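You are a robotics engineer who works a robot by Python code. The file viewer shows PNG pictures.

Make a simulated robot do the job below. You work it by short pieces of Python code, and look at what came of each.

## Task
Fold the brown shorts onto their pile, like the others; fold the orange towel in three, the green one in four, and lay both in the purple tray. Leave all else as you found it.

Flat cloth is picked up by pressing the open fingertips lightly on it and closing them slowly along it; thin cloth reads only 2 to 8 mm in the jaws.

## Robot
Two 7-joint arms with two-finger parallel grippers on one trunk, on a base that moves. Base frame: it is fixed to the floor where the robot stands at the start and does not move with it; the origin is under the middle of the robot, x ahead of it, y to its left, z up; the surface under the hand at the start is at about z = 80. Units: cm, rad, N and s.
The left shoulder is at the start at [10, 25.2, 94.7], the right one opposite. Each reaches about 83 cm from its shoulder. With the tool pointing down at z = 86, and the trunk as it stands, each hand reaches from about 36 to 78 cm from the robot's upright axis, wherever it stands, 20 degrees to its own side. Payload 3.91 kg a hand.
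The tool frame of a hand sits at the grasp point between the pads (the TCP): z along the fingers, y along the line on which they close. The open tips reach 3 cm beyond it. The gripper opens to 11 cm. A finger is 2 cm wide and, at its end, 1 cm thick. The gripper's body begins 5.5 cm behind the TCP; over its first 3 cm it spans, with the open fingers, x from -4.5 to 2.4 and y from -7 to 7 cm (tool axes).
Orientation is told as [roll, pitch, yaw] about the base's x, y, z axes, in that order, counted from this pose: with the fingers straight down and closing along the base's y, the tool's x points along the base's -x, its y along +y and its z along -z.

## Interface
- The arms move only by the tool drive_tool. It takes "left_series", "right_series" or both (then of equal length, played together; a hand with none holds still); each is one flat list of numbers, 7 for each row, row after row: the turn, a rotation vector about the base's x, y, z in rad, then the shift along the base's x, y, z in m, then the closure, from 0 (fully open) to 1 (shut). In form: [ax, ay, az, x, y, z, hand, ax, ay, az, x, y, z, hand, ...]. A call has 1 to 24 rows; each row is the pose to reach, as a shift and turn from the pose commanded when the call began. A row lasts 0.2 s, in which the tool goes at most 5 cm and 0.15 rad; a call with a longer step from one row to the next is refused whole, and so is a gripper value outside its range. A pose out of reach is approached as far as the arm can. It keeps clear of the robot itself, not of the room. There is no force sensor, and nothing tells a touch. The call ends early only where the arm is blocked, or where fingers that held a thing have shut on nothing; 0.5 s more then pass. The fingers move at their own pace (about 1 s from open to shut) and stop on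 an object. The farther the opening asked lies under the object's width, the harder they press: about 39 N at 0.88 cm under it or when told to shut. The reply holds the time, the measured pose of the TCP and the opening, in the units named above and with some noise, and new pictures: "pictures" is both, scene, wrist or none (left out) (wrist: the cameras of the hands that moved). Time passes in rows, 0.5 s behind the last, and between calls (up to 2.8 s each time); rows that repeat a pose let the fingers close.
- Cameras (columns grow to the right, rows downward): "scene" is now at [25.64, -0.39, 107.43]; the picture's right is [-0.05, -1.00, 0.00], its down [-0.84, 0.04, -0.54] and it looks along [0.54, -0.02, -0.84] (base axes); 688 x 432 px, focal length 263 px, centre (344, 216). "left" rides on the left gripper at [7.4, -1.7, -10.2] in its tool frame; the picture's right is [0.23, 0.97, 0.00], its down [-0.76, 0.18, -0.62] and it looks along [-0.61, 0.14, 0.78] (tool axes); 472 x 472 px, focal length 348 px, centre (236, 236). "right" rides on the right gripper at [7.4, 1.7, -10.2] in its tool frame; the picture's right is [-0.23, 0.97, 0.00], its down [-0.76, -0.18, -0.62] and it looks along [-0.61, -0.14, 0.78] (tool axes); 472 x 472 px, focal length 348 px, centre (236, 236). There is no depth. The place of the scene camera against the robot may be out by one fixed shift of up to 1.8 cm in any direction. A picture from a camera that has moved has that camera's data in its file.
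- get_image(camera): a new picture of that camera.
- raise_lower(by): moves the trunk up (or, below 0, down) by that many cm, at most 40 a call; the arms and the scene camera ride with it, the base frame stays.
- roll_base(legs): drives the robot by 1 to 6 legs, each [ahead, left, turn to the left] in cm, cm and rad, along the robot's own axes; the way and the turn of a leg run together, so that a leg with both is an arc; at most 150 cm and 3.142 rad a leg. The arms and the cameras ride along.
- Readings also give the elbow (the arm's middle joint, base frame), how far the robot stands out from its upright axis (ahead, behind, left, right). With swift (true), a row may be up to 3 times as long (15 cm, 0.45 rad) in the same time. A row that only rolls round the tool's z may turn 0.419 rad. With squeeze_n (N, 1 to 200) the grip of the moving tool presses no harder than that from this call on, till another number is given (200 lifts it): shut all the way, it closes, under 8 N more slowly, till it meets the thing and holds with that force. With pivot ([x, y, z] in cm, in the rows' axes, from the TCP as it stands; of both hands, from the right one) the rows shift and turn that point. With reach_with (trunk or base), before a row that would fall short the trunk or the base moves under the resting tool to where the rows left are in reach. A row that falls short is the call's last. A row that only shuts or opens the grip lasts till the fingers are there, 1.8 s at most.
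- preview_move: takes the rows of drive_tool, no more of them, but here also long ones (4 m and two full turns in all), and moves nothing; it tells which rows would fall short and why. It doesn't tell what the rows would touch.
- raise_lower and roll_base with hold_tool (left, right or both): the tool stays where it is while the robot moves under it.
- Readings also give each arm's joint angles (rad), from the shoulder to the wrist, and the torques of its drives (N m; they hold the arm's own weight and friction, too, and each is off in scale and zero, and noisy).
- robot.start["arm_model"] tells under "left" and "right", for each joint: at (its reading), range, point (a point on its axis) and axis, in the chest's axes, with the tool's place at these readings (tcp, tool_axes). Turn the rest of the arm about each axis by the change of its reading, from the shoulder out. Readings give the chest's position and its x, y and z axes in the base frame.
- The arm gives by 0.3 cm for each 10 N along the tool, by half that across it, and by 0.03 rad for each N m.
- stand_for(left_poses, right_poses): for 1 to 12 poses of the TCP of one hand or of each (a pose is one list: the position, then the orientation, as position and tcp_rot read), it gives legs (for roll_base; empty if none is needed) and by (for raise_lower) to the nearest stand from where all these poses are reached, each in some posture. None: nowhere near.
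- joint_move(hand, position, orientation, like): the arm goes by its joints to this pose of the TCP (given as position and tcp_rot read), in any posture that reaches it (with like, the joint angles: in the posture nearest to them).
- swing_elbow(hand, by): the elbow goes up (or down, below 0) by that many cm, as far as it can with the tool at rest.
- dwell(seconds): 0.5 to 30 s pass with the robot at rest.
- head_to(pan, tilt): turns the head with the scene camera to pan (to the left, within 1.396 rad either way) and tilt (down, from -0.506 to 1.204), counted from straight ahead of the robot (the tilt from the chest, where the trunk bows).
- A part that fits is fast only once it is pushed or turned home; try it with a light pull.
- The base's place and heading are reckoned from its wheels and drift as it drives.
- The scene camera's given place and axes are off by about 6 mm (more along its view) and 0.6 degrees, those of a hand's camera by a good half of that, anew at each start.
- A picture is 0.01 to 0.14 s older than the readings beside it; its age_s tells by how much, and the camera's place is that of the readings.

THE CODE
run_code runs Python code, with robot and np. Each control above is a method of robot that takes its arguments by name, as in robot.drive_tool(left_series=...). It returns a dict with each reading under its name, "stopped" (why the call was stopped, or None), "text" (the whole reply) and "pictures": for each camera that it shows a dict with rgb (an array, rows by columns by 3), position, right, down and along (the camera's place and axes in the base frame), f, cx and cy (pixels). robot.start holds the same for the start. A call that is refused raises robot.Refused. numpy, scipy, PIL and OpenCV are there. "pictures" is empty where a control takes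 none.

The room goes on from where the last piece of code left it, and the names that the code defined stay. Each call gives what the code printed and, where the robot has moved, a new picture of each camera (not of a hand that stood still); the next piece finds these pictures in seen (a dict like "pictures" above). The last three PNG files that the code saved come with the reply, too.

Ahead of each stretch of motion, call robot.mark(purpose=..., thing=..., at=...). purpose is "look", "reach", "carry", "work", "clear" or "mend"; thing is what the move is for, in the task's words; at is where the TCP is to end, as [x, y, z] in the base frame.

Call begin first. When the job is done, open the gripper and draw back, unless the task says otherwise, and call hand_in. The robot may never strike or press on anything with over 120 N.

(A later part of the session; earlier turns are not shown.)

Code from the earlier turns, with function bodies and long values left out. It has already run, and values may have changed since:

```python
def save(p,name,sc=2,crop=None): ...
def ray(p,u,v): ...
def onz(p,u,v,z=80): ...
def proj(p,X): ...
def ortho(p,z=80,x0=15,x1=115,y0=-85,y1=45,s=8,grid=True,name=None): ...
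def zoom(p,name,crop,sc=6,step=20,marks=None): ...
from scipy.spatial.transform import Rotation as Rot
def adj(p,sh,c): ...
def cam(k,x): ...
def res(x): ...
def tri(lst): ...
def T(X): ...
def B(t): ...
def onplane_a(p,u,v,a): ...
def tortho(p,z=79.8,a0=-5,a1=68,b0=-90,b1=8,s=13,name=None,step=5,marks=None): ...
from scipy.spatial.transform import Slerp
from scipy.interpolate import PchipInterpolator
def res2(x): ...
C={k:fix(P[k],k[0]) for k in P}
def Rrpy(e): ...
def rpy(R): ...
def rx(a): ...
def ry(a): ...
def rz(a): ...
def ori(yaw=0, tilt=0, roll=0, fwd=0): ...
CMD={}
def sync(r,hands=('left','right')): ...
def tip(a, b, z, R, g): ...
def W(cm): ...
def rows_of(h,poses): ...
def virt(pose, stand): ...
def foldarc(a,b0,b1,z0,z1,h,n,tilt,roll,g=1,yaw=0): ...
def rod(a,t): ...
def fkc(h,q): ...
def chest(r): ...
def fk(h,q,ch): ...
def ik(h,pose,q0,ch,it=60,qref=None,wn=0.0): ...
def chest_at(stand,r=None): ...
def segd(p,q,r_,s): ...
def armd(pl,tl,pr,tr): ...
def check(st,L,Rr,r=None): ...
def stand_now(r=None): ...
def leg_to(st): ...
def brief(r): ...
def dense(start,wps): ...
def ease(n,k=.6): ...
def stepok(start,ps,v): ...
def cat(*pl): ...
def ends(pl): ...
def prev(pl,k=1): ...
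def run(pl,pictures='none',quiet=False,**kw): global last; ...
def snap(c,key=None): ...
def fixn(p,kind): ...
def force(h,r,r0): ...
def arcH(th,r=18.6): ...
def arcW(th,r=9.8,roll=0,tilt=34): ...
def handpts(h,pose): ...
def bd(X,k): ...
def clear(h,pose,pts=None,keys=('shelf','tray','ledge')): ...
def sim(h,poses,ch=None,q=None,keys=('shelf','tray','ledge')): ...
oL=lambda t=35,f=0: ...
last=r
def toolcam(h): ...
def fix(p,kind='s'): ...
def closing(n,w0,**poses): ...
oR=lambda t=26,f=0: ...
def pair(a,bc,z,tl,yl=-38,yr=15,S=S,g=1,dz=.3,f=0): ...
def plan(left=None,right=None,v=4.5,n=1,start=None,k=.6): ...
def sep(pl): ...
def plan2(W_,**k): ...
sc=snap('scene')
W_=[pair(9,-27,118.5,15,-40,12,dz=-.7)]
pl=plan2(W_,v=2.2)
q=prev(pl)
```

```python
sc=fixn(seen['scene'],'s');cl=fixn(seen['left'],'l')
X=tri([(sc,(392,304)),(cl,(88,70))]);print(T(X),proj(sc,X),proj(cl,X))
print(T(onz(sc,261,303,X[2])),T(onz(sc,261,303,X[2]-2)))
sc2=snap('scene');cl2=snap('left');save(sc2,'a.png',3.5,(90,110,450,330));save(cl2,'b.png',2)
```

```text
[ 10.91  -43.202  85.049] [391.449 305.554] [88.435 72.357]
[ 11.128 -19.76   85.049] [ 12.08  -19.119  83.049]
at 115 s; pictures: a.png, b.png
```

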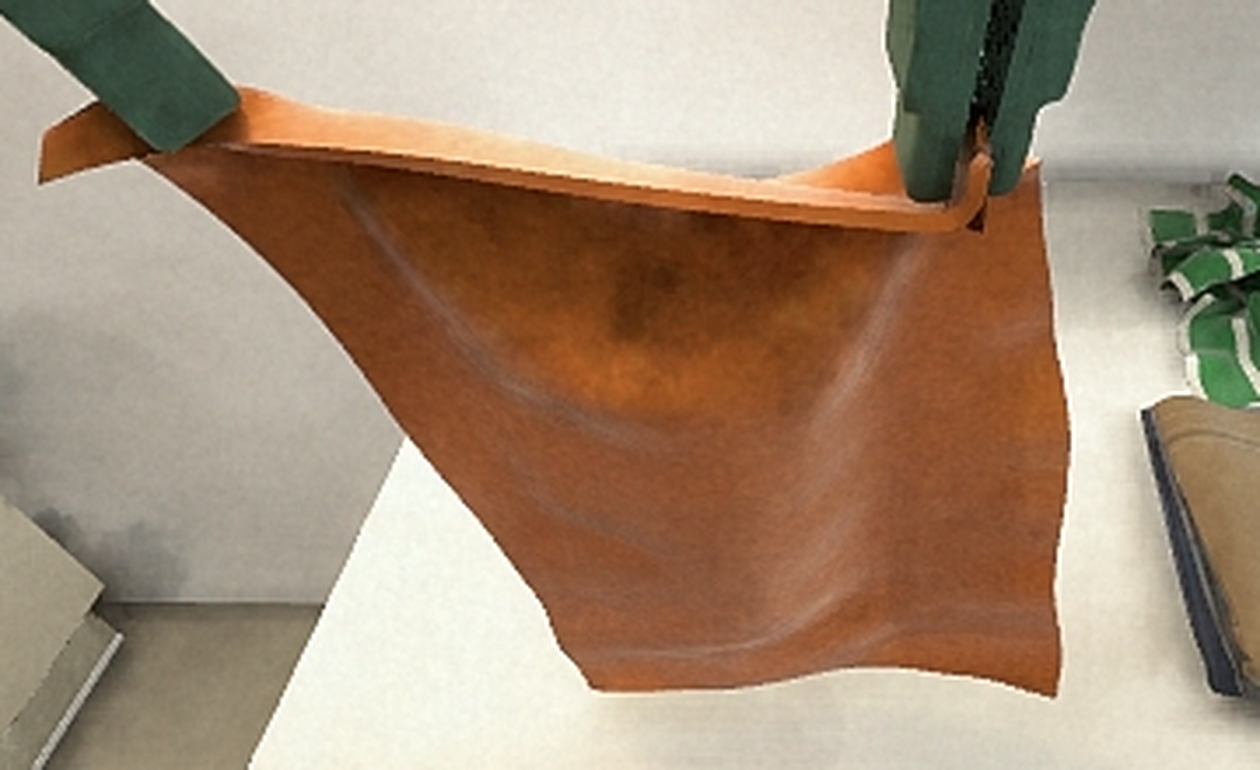

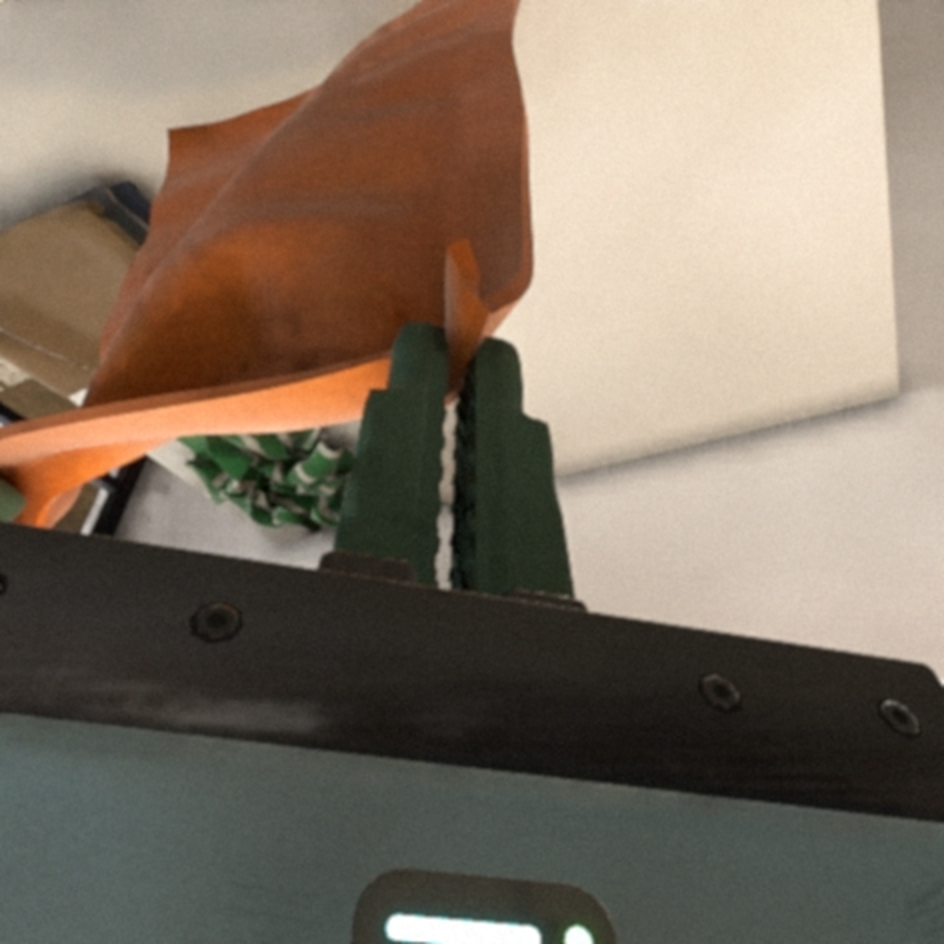

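```python
W_=[pair(6.5,-24.5,114.5,15,-40,12,dz=-.7),pair(10,-25,110.5,17,-40,11,dz=-.7),pair(20,-26.8,102,25,-42,8,dz=-.3),pair(32,-27.6,91.5,33,-42,6,dz=0)]
pl=plan2(W_,v=2.6);print(sep(pl));q=prev(pl);sim('right',pl['right'][::3]+pl['right'][-1:])
if 'every' in q['text']:
    r=run(pl)
    sc=snap('scene');tortho(sc,z=80.3,a0=-2,a1=45,b0=-52,b1=-4,s=20,step=2,name='a.png')
```

```text
[18.3, 18.3, 18.3, 18.3, 18.3, 18.3, 18.3, 18.3, 18.3, 18.3, 18.3, 18.3, 18.3, 18.3, 18.3, 18.3, 18.3, 18.3, 18.3, 18.3]
preview 20 rows: every row is in reach
r tips [  8.121 -35.448 117.081] e0.0 elbow [  3. -66. 130.] {'shelf': 21.3, 'tray': 22.1, 'ledge': 45.5} 124.7
r tips [  6.527 -33.653 113.57 ] e0.0 elbow [  4. -65. 129.] {'shelf': 22.1, 'tray': 22.7, 'ledge': 45.8} 121.1
r tips [ 11.158 -34.344 108.722] e0.0 elbow [  5. -66. 126.] {'shelf': 16.8, 'tray': 18.2, 'ledge': 43.7} 116.1
r tips [ 16.961 -35.479 104.091] e0.0 elbow [  6. -68. 123.] {'shelf': 11.6, 'tray': 13.4, 'ledge': 41.0} 111.0
r tips [ 22.747 -36.247  99.398] e0.0 elbow [  7. -68. 120.] {'shelf': 7.6, 'tray': 10.1, 'ledge': 39.2} 105.9
r tips [ 27.739 -36.628  95.168] e0.0 elbow [  7. -67. 117.] {'shelf': 6.0, 'tray': 8.4, 'ledge': 38.6} 101.0
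r tips [ 31.272 -36.744  92.131] e0.0 elbow [  8. -66. 115.] {'shelf': 5.9, 'tray': 8.6, 'ledge': 38.8} 97.4
r tips [ 32.   -36.75  91.5 ] e0.0 elbow [  8. -66. 115.] {'shelf': 5.7, 'tray': 8.3, 'ledge': 38.9} 96.6
t 118.9 stopped None stand [-31.393 -33.452   0.012]
  left tips [ 32.085 -18.421  91.329] err [ 0.103  0.015 -0.156] w 0.41 elbow [  1.43   11.288 108.31 ] q [1.791, 0.7, -1.351, 1.611, 1.304, -1.079, 0.169]
  right tips [ 32.025 -36.813  91.348] err [ 0.034 -0.054 -0.146] w 0.46 elbow [  7.767 -65.876 114.81 ] q [2.066, 0.316, -1.747, 1.566, 1.049, -1.208, 1.295]
  >> left joints allow a turn about the tool's z of: [3.142, -2.967]
  >> right joints allow a turn about the tool's z of: [2.793, -4.538]
at 119 s; pictures: scene, right, left, a.png
```

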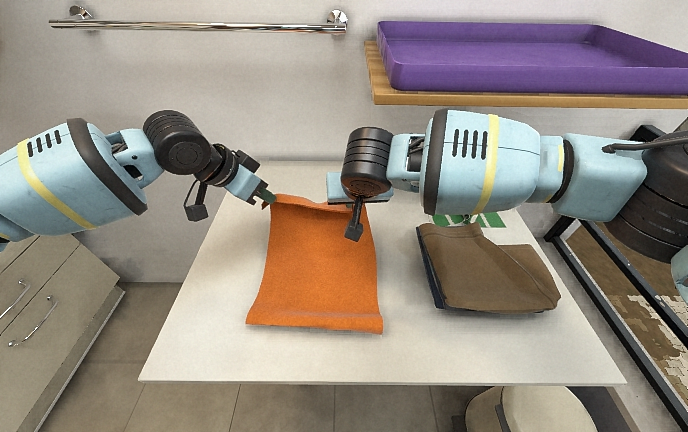

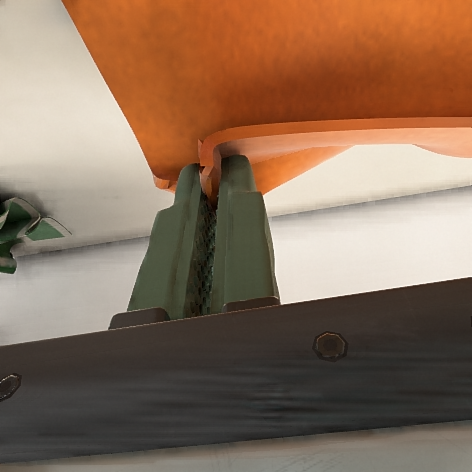

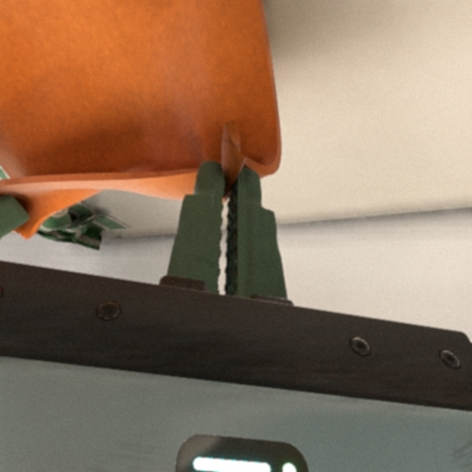

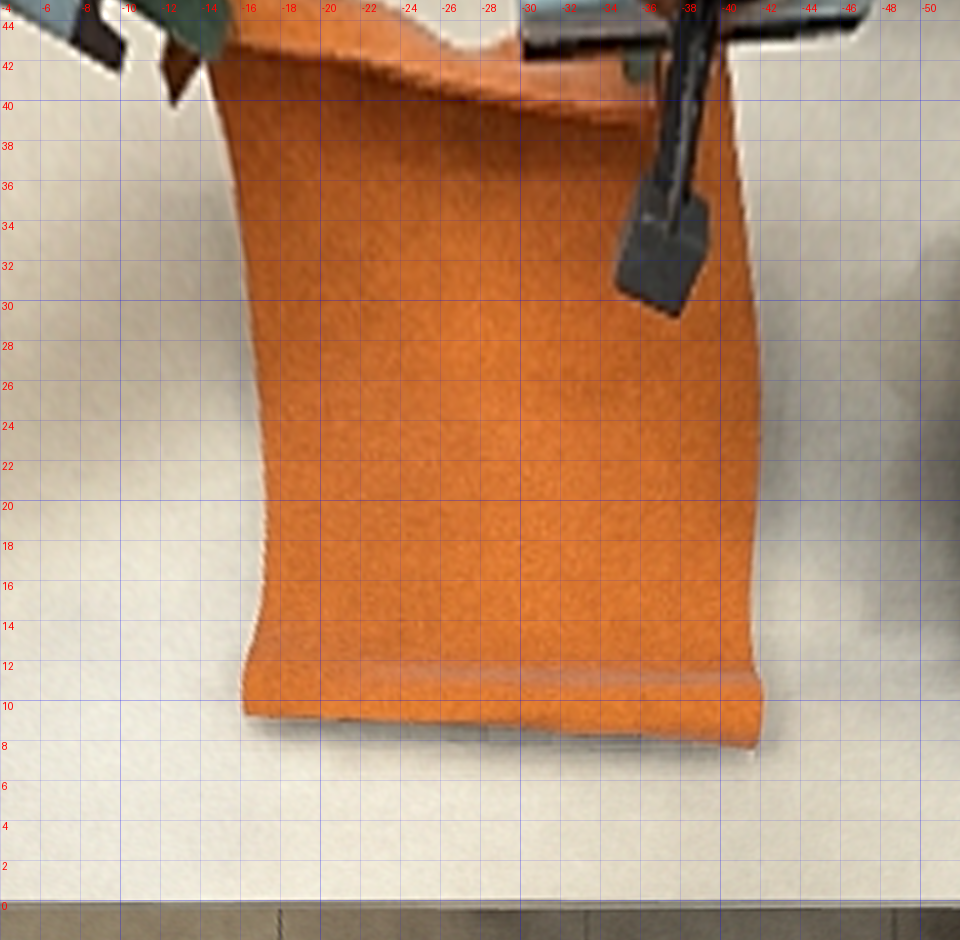

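```python
sc=snap('scene');zoom(sc,'a.png',(235,280,400,350),8,20)
ims=[np.asarray(robot.get_image(camera='scene')['pictures']['scene']['rgb']).astype(float) for _ in range(6)]
m=dict(sc);m['rgb']=np.clip(np.mean(ims,0),0,255);save(m,'b.png',6,(225,170,410,350))
```

```text
at 119 s; pictures: a.png, b.png
```

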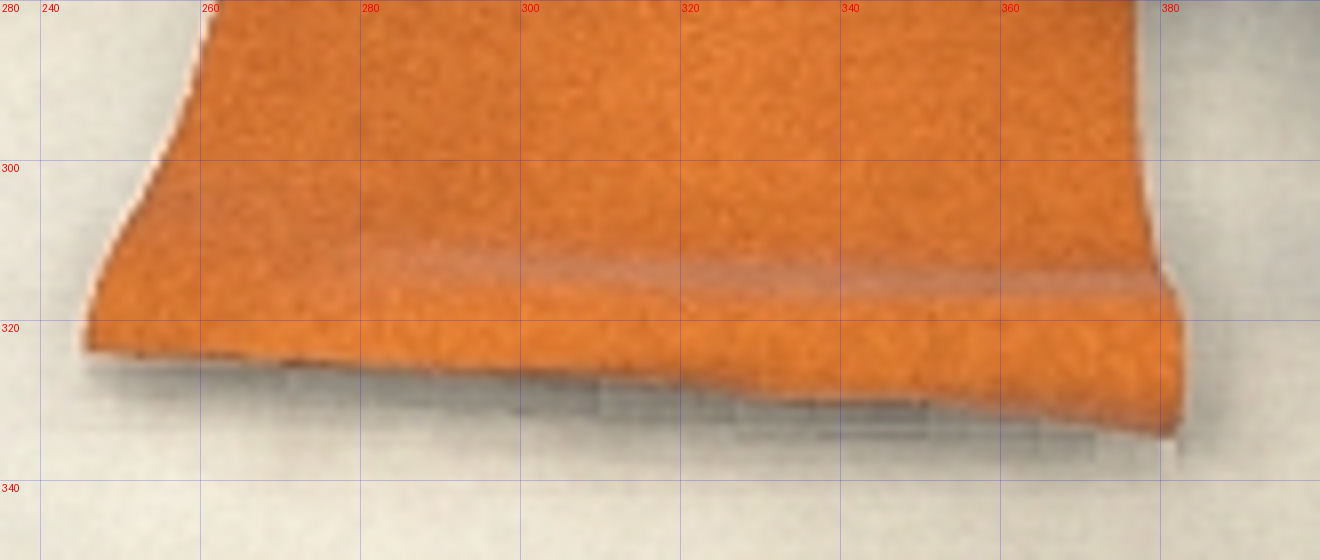

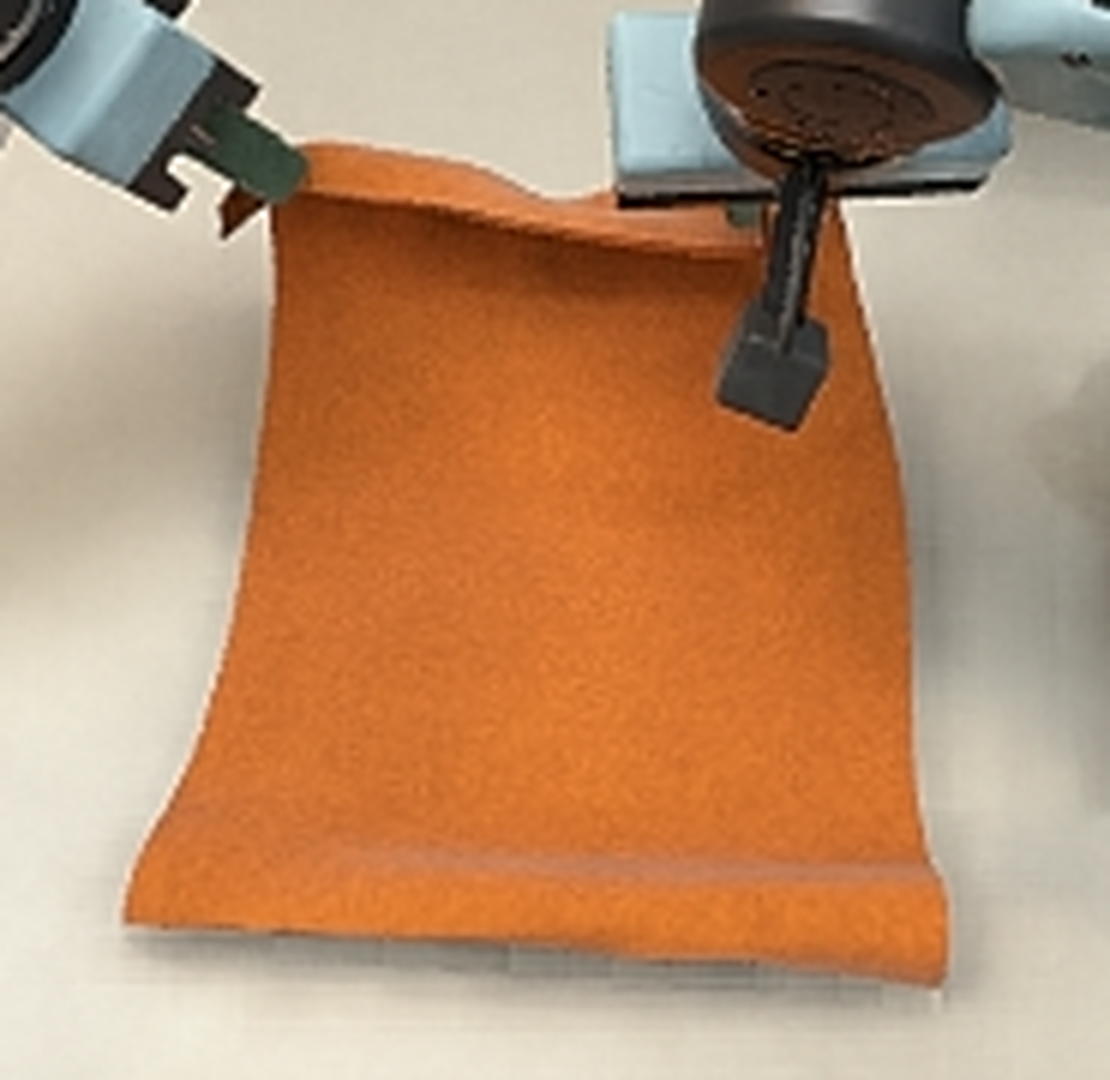

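```python
W_=[pair(31.3,-28.1,89,32,-43,5,dz=.2),pair(27.6,-28.6,86.4,30,-44,5),pair(23.7,-28.8,82.2,28,-45,4)]
pl=plan2(W_,v=2);q=prev(pl)
if 'every' in q['text']:
    r=run(pl)
    sc=snap('scene');tortho(sc,z=80.8,a0=-2,a1=45,b0=-52,b1=-4,s=20,step=2,name='a.png')
```

```text
preview 9 rows: every row is in reach
t 121.4 stopped None stand [-31.393 -33.452   0.012]
  left tips [ 23.632 -19.65   82.042] err [-0.053 -0.009 -0.149] w 0.41 elbow [ -0.939  12.841 104.79 ] q [1.649, 0.763, -1.459, 1.834, 1.121, -1.031, 0.323]
  right tips [ 23.622 -38.011  82.316] err [-0.068 -0.068 -0.179] w 0.46 elbow [  7.054 -67.824 110.21 ] q [1.93, 0.375, -1.827, 1.789, 0.909, -1.248, 1.529]
  >> left joints allow a turn about the tool's z of: [3.491, -3.665]
  >> right joints allow a turn about the tool's z of: [2.618, -4.887]
at 122 s; pictures: scene, right, left, a.png
```

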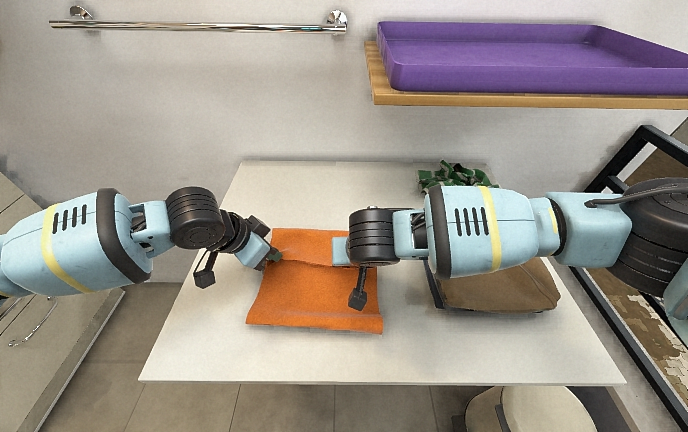

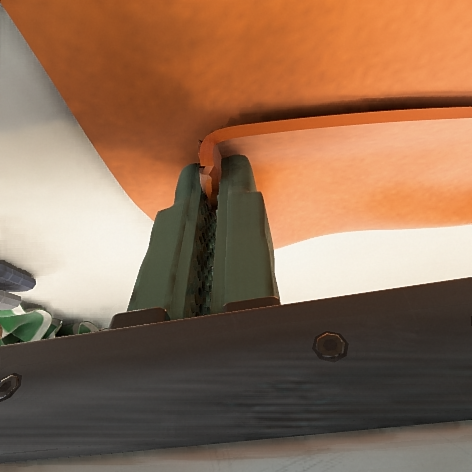

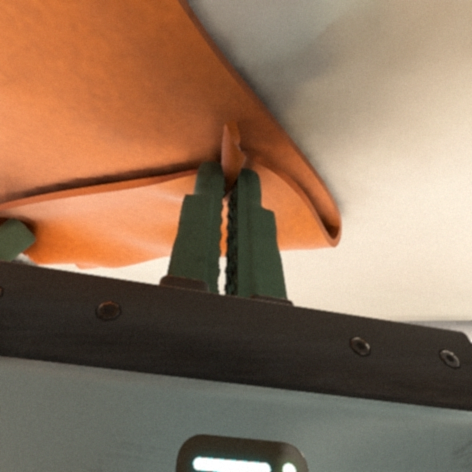

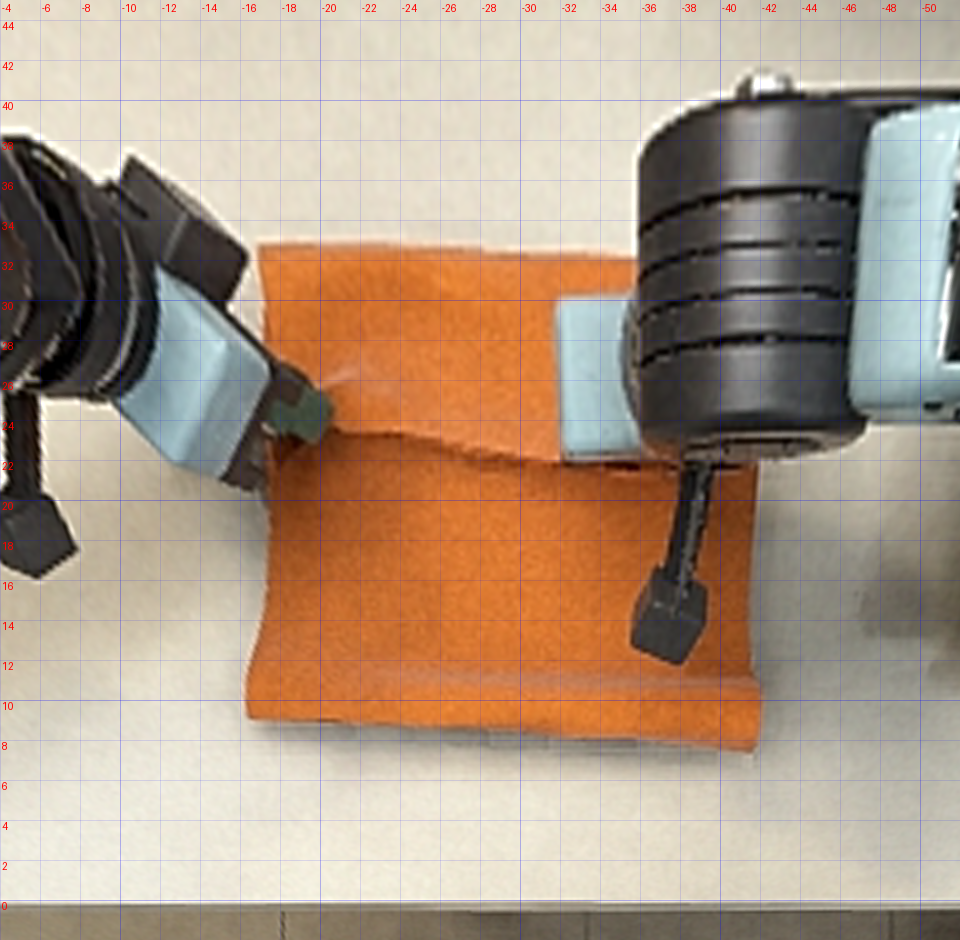

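```python
p0={'left':[tip(22.5,-19.6,81.9,ori(-45,28),1)],'right':[tip(23.1,-37.95,82.2,ori(4,28),1)]}
run(p0,quiet=True)
robot.mark(purpose='clear',thing='orange towel',at=B([11,-15,91]).tolist())
p1=plan(left=[tip(22.3,-19.2,82,ori(-45,28),W(4))],right=[tip(23.1,-39.4,82.3,ori(4,28),W(5))],n=3)
p2=plan(left=[tip(20.5,-17.5,86,ori(-48,26),W(4.6)),tip(11,-14,89,ori(-88,18),W(4.6))],right=[tip(21.5,-40.3,86.5,ori(12,26),W(5)),tip(10.5,-42,90,ori(88,18),W(4.6))],start=ends(p1))
pl=cat(p1,p2);q=prev(pl)
if 'every' in q['text']:
    r=run(pl)
    sc=snap('scene');tortho(sc,z=80.8,a0=-2,a1=45,b0=-52,b1=-4,s=20,step=2,name='a.png')
```

```text
preview 17 rows: every row is in reach
t 126.0 stopped None stand [-31.393 -33.452   0.012]
  left tips [ 11.01  -13.976  88.925] err [ 0.01   0.018 -0.073] w 4.55 elbow [ -5.925  18.748 109.79 ] q [1.782, 1.019, -1.422, 2.131, 1.566, -1.304, -0.457]
  right tips [ 10.426 -42.091  89.855] err [-0.07  -0.085 -0.143] w 4.67 elbow [  2.216 -78.    116.8  ] q [2.152, 0.716, -1.827, 2.121, 1.609, -1.065, -0.152]
  >> left joints allow a turn about the tool's z of: [2.443, -3.316]
  >> right joints allow a turn about the tool's z of: [3.142, -2.793]
at 126 s; pictures: scene, right, left, a.png
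```

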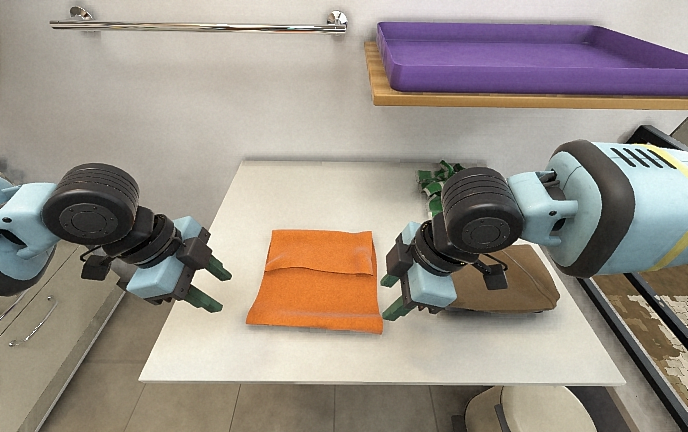

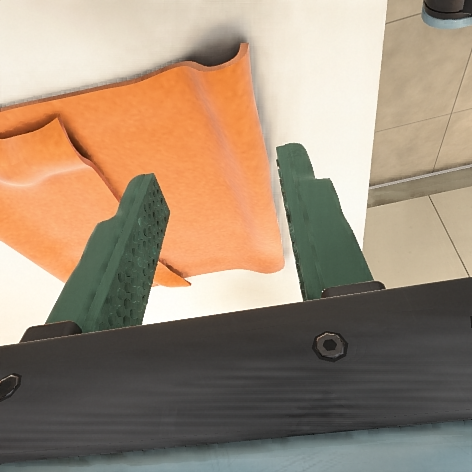

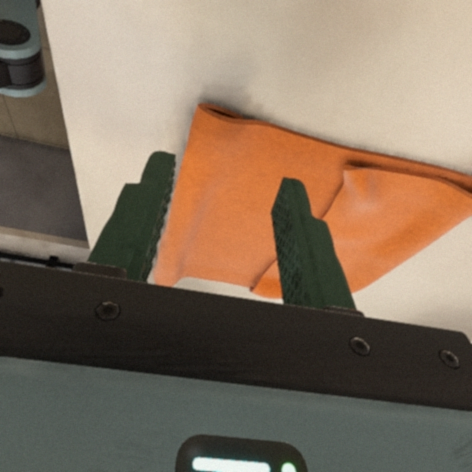

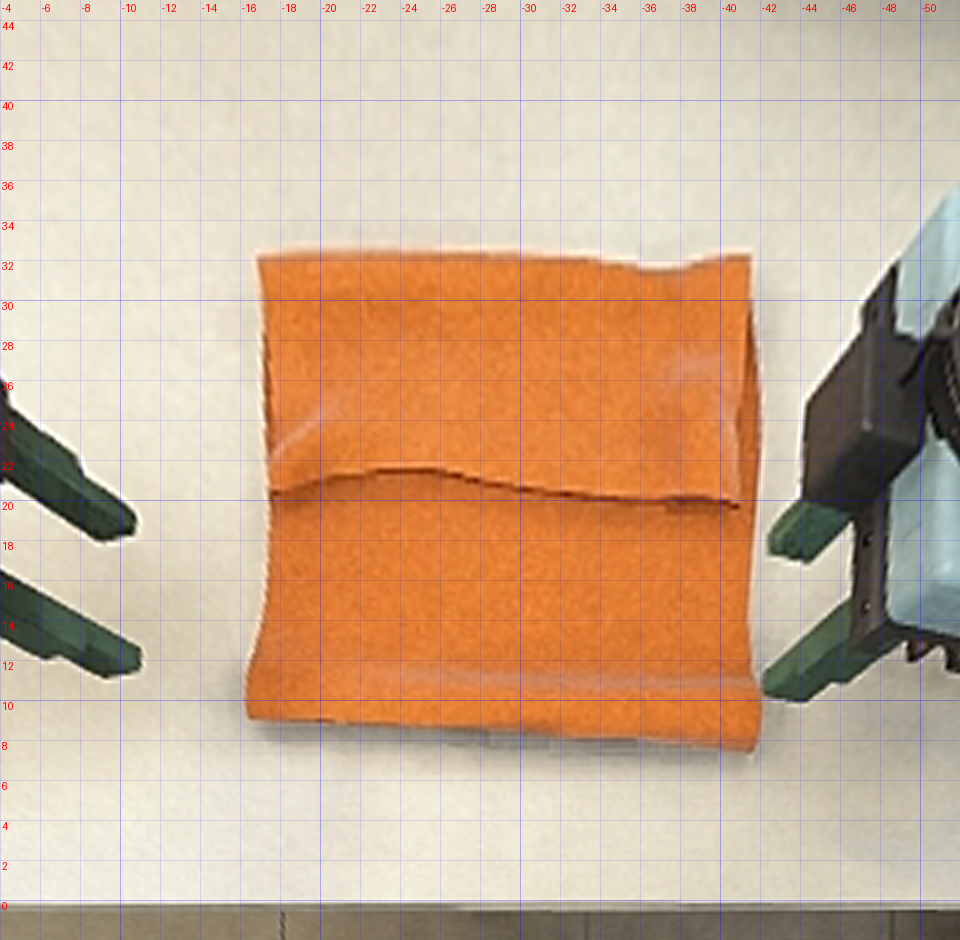

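```python
def avg(c,n=5):
    ps=[robot.get_image(camera=c)['pictures'][c] for _ in range(n)];p=fixn(ps[-1],c[0]);p['rgb']=np.clip(np.mean([np.asarray(q['rgb'],float) for q in ps],0),0,255);return p
cl=avg('left');cr=avg('right')
zoom(cl,'a.png',(150,80,330,200),7,20);zoom(cr,'b.png',(140,20,320,290),4,20)
print('L loop',T(tri([(cl,(199,104)),(sc,(246,324))])),'R corner',T(tri([(cr,(247,42)),(sc,(382,334))])))
print([T(onz(cl,u,v,80.2)) for u,v in((205,104),(230,112),(245,117))])
```

```text
L loop [  9.08  -16.39   80.599] R corner [  8.131 -41.843  79.485]
[array([  9.432, -16.562,  80.2  ]), array([ 11.106, -16.665,  80.2  ]), array([ 12.141, -16.743,  80.2  ])]
at 126 s; pictures: a.png, b.png
```

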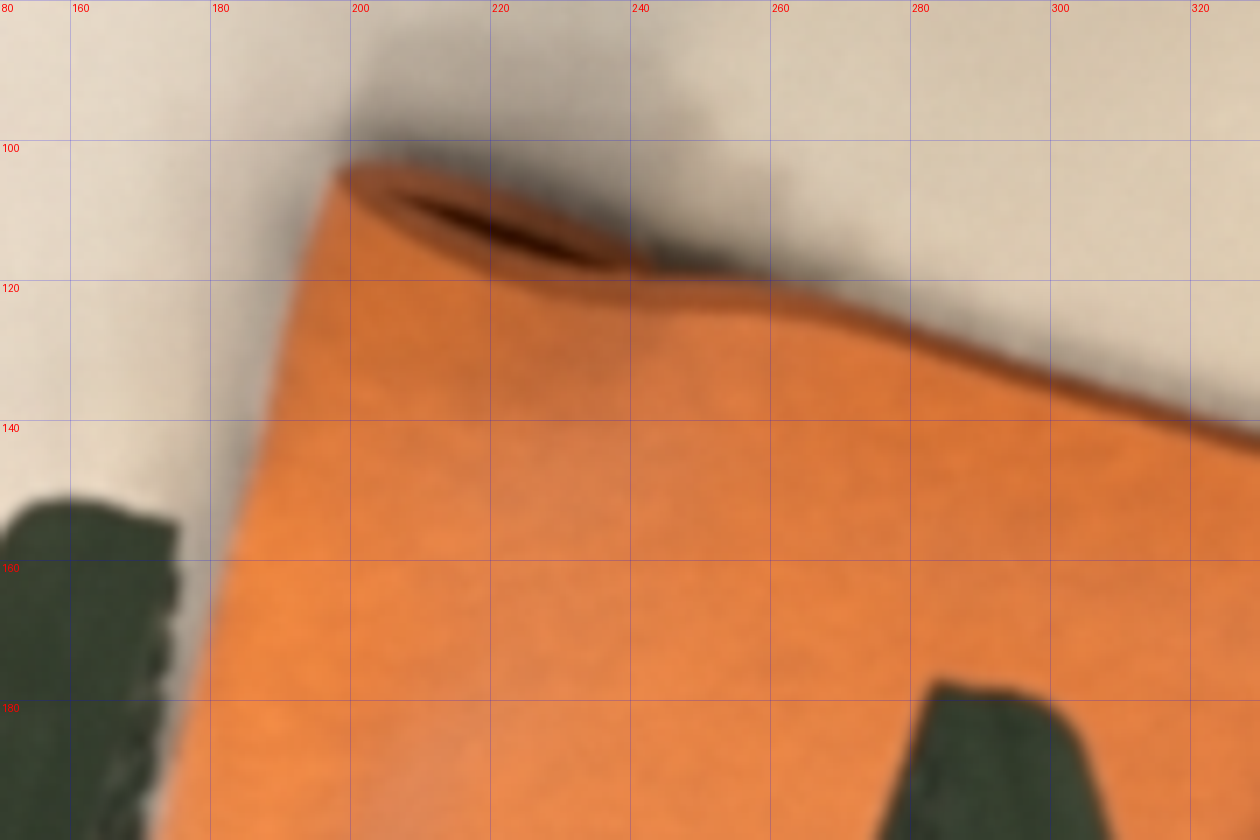

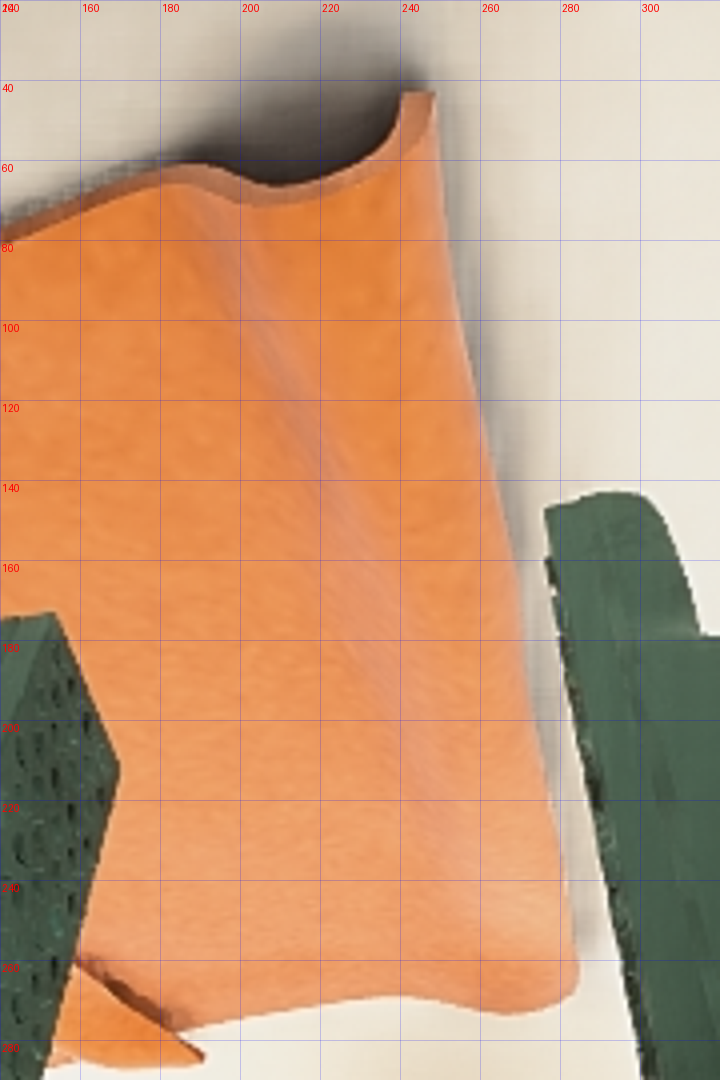

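```python
robot.mark(purpose='reach',thing='orange towel',at=B([10.7,-19,83]).tolist())
oL=lambda f=0,t=18:ori(-90,t,0,f);oR=lambda f=0,t=18:ori(90,t,0,f)
gL=(10.8,-19.5);gR=(9.6,-39.3)
pl=plan(left=[tip(gL[0],gL[1]+.6,84,oL(),W(4.4)),tip(*gL,80.3,oL(),W(4.4))],right=[tip(gR[0],gR[1]-.4,84.5,oR(),W(4.4)),tip(*gR,80.7,oR(),W(4.4))],v=2.2)
q=prev(pl);r=run(pl)
```

```text
preview 7 rows: every row is in reach
t 127.8 stopped None stand [-31.393 -33.452   0.012]
  left tips [ 10.859 -19.496  80.464] err [ 0.033 -0.006  0.167] w 4.55 elbow [ -2.549  14.886 105.3  ] q [1.662, 0.841, -1.534, 2.053, 1.347, -1.178, -0.38]
  right tips [  9.623 -39.357  80.772] err [ 0.017 -0.043  0.077] w 4.35 elbow [  4.328 -74.655 111.81 ] q [1.99, 0.595, -1.922, 2.039, 1.395, -0.948, -0.096]
  >> left joints allow a turn about the tool's z of: [2.618, -3.491]
  >> right joints allow a turn about the tool's z of: [3.142, -2.967]
at 128 s; pictures: scene, right, left
```

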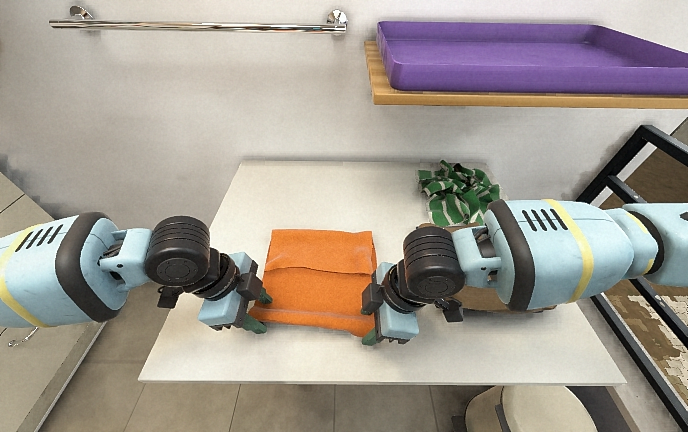

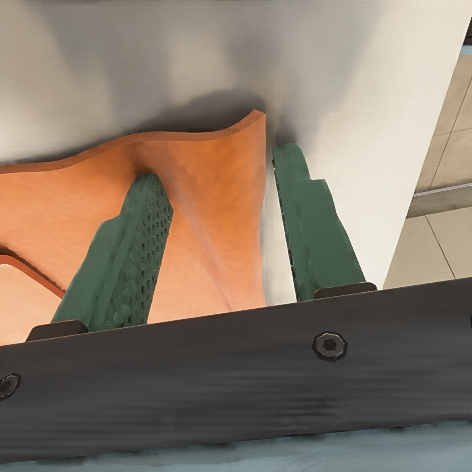

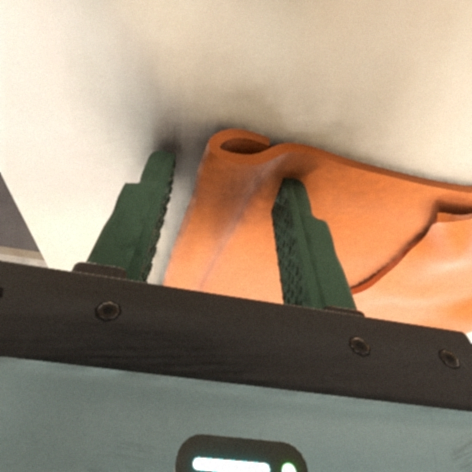

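```python
robot.mark(purpose='work',thing='orange towel',at=B([25,-19.5,86]).tolist())
n=7
pl={'left':[tip(gL[0]+1.7*(i+1)/n,gL[1],80.2,oL(),W(4.4*(1-(i+1)/n))) for i in range(n)],
    'right':[tip(gR[0]+1.7*(i+1)/n,gR[1],80.5,oR(),W(4.4*(1-(i+1)/n))) for i in range(n)]}
for h in pl: pl[h]+=[pl[h][-1]]
r=run(pl)
r=run(plan(left=[tip(14,gL[1],84.3,oL(-3),1)],right=[tip(13.2,gR[1],85.2,oR(-3),1)],v=2))
```

```text
t 129.6 stopped None stand [-31.405 -33.445   0.012]
  left tips [ 12.386 -19.581  80.507] err [-0.126 -0.082  0.307] w 0.87 elbow [ -1.831  14.25  105.6  ] q [1.677, 0.817, -1.541, 1.986, 1.386, -1.171, -0.428]
  right tips [ 11.095 -39.286  80.779] err [-0.206  0.009  0.277] w 0.46 elbow [  4.384 -74.515 111.7  ] q [1.981, 0.59, -1.909, 1.981, 1.431, -0.941, -0.162]
  >> left joints allow a turn about the tool's z of: [2.618, -3.491]
  >> right joints allow a turn about the tool's z of: [3.142, -2.793]
t 130.9 stopped None stand [-31.396 -33.442   0.012]
  left tips [ 13.998 -19.462  84.241] err [ 0.003  0.039 -0.059] w 0.81 elbow [ -0.862  13.679 107.19 ] q [1.745, 0.794, -1.487, 1.927, 1.531, -1.269, -0.469]
  right tips [ 13.171 -39.309  85.114] err [-0.031  0.01  -0.079] w 0.46 elbow [  4.707 -74.212 114.09 ] q [2.056, 0.581, -1.85, 1.913, 1.635, -1.028, -0.274]
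  >> left joints allow a turn about the tool's z of: [2.443, -3.491]
  >> right joints allow a turn about the tool's z of: [3.316, -2.618]
at 131 s; pictures: scene, right, left
```

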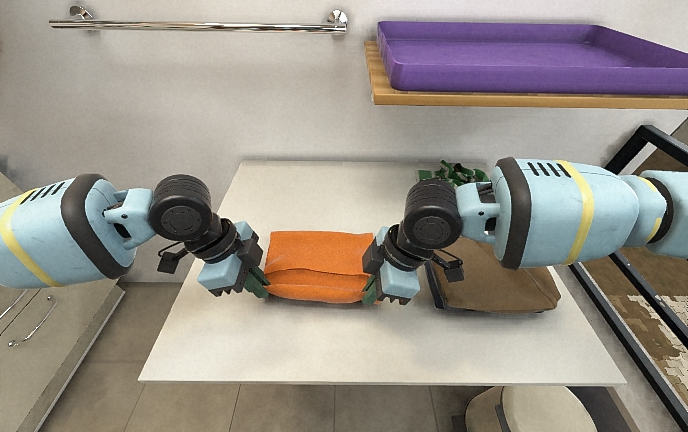

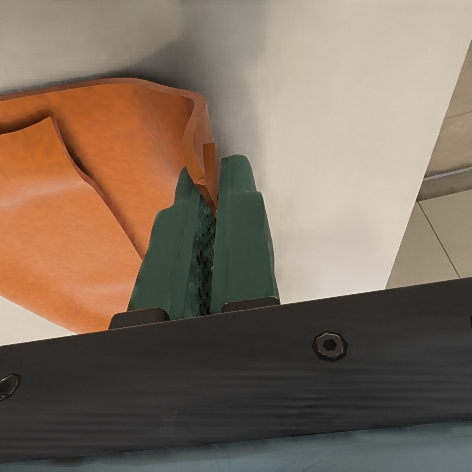

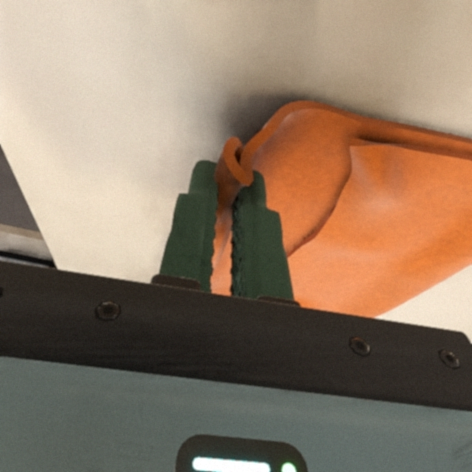

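```python
cl=avg('left');cr=avg('right');sc=snap('scene')
zoom(cl,'a.png',(170,80,400,270),5,20);zoom(cr,'b.png',(40,60,280,260),5,20);tortho(sc,z=80.8,a0=5,a1=40,b0=-48,b1=-10,s=22,step=2,name='c.png')
```

```text
at 131 s; pictures: a.png, b.png, c.png
```

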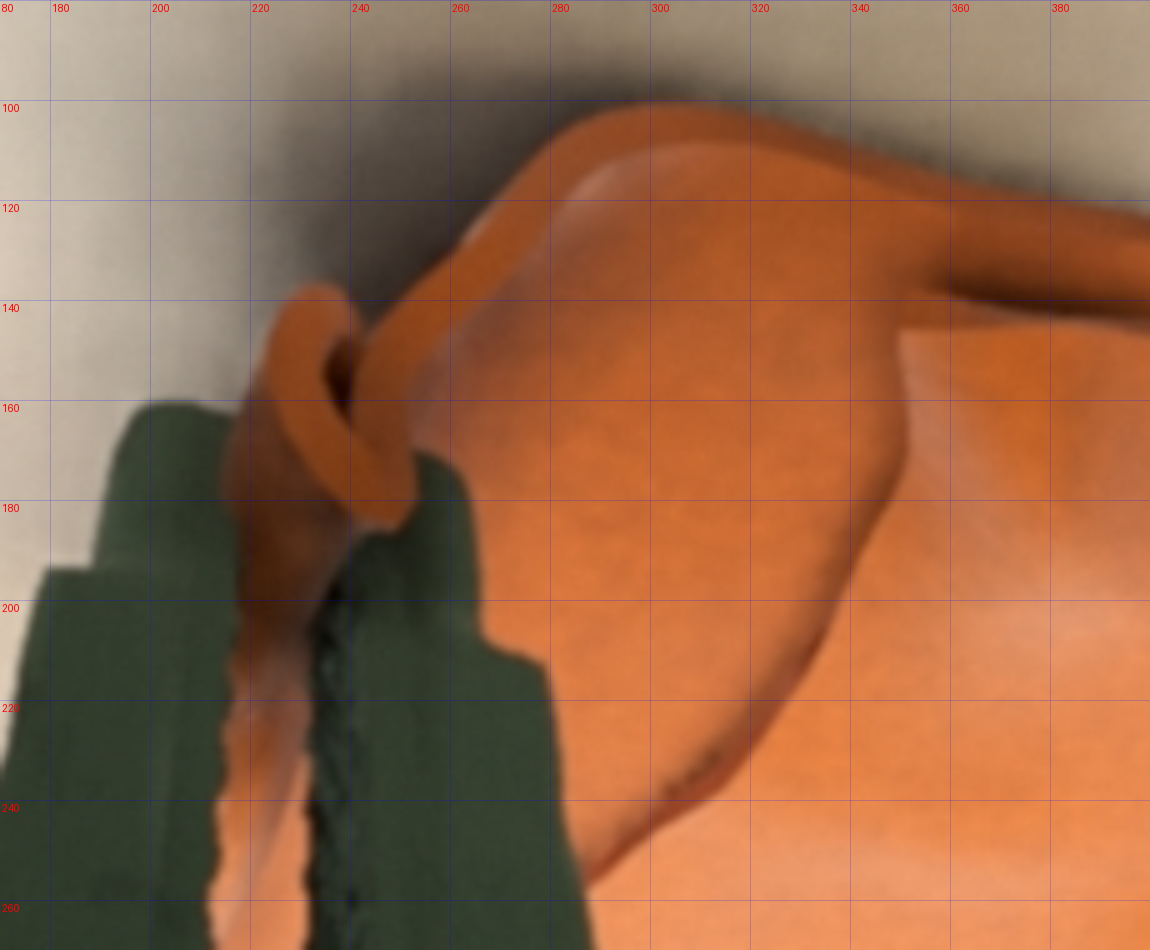

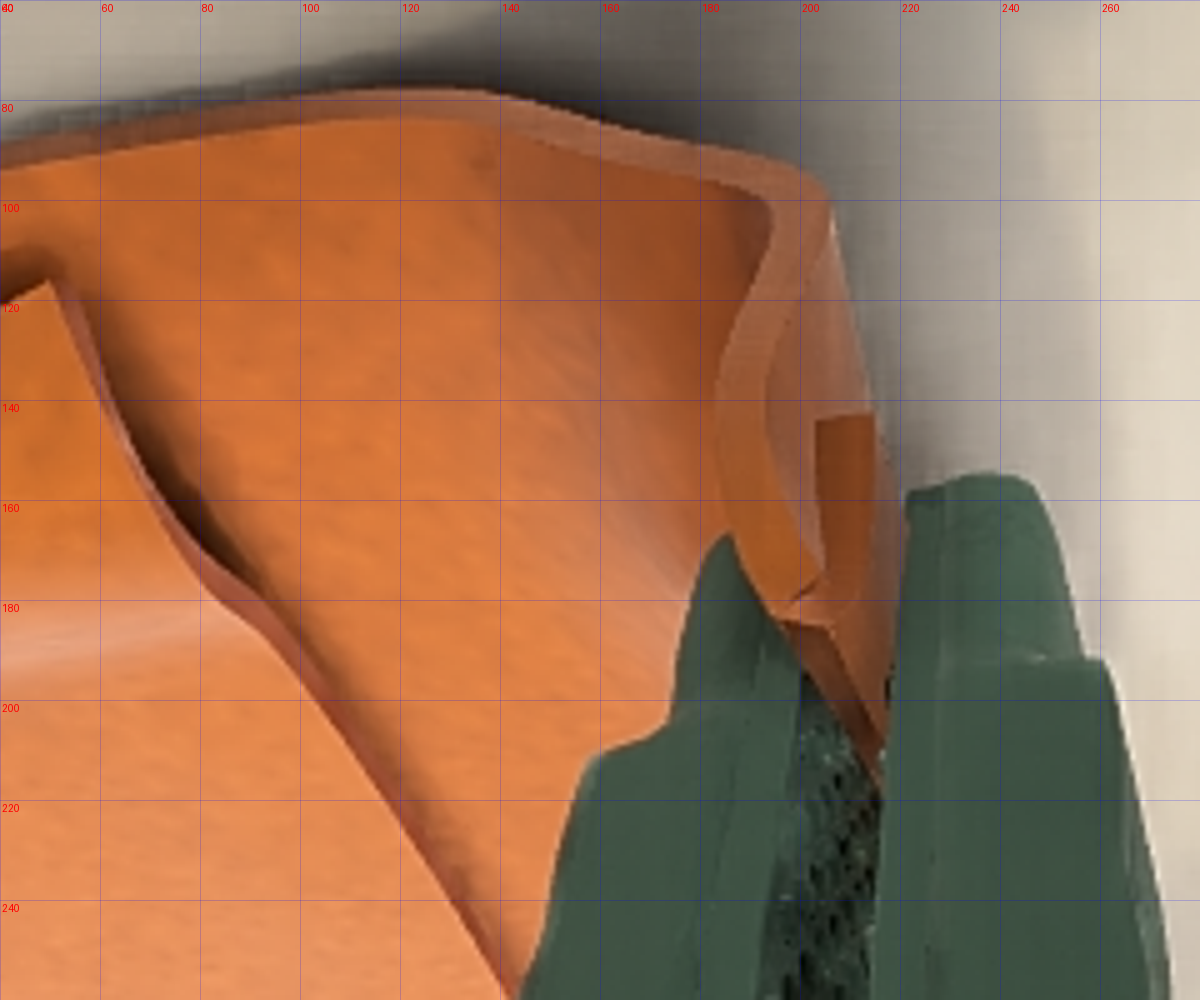

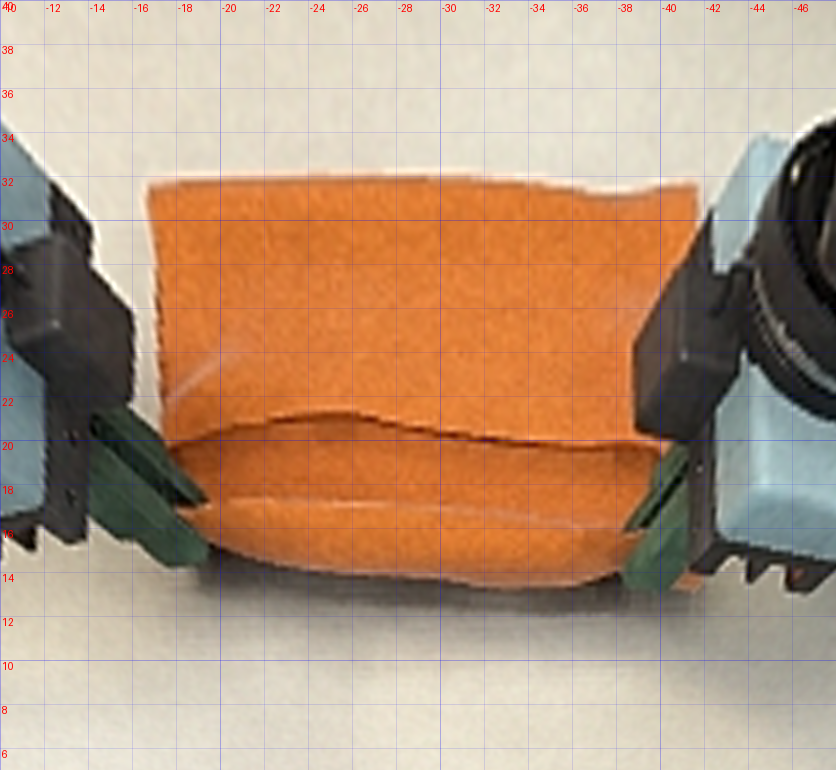

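```python
pl=plan(left=[tip(17,gL[1],86.6,oL(-8),1),tip(21,gL[1],86.2,oL(-18,20),1),tip(24,gL[1],83.2,oL(-28,22),1)],
        right=[tip(17,gR[1],88,oR(-6,22),1),tip(22.3,gR[1],87.2,oR(-14,26),1),tip(26,gR[1],83.4,oR(-24,27),1)],v=2)
sim('right',pl['right'][2:]);q=prev(pl)
if 'every' in q['text']: r=run(pl)
```

```text
r tips [ 16.011 -39.303  87.762] e0.0 elbow [  5. -74. 114.] {'shelf': 8.3, 'tray': 10.7, 'ledge': 30.8} 94.2
r tips [ 17.507 -39.303  87.999] e0.0 elbow [  5. -74. 114.] {'shelf': 6.5, 'tray': 8.9, 'ledge': 30.9} 94.1
r tips [ 19.282 -39.313  87.845] e0.0 elbow [  5. -73. 113.] {'shelf': 4.3, 'tray': 6.9, 'ledge': 31.4} 93.4
r tips [ 21.118 -39.314  87.511] e0.0 elbow [  6. -72. 112.] {'shelf': 2.6, 'tray': 5.3, 'ledge': 32.2} 92.6
r tips [ 22.655 -39.304  87.062] e0.0 elbow [  6. -70. 111.] {'shelf': 2.0, 'tray': 4.5, 'ledge': 33.3} 91.6
r tips [ 23.882 -39.314  86.223] e0.0 elbow [  7. -69. 111.] {'shelf': 2.6, 'tray': 4.8, 'ledge': 34.7} 90.3
r tips [ 24.858 -39.315  85.148] e0.0 elbow [  7. -67. 110.] {'shelf': 2.7, 'tray': 5.3, 'ledge': 36.2} 88.8
r tips [ 25.564 -39.308  84.134] e0.0 elbow [  7. -65. 109.] {'shelf': 3.2, 'tray': 5.7, 'ledge': 37.7} 87.4
r tips [ 26.  -39.3  83.4] e0.0 elbow [  8. -64. 108.] {'shelf': 3.8, 'tray': 6.2, 'ledge': 38.9} 86.5
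preview 11 rows: every row is in reach
t 133.6 stopped None stand [-31.396 -33.442   0.012]
  left tips [ 24.021 -19.622  83.138] err [ 0.014 -0.126 -0.056] w 0.67 elbow [  5.762   1.265 105.6  ] q [1.752, 0.368, -1.419, 0.904, 1.909, -1.656, -0.965]
  right tips [ 25.954 -39.256  83.265] err [-0.046  0.049 -0.132] w 0.46 elbow [  7.524 -63.757 107.81 ] q [1.848, 0.255, -1.653, 0.84, 2.145, -1.44, -0.976]
  >> left joints allow a turn about the tool's z of: [1.92, -4.014]
  >> right joints allow a turn about the tool's z of: [4.189, -2.094]
at 134 s; pictures: scene, right, left
```

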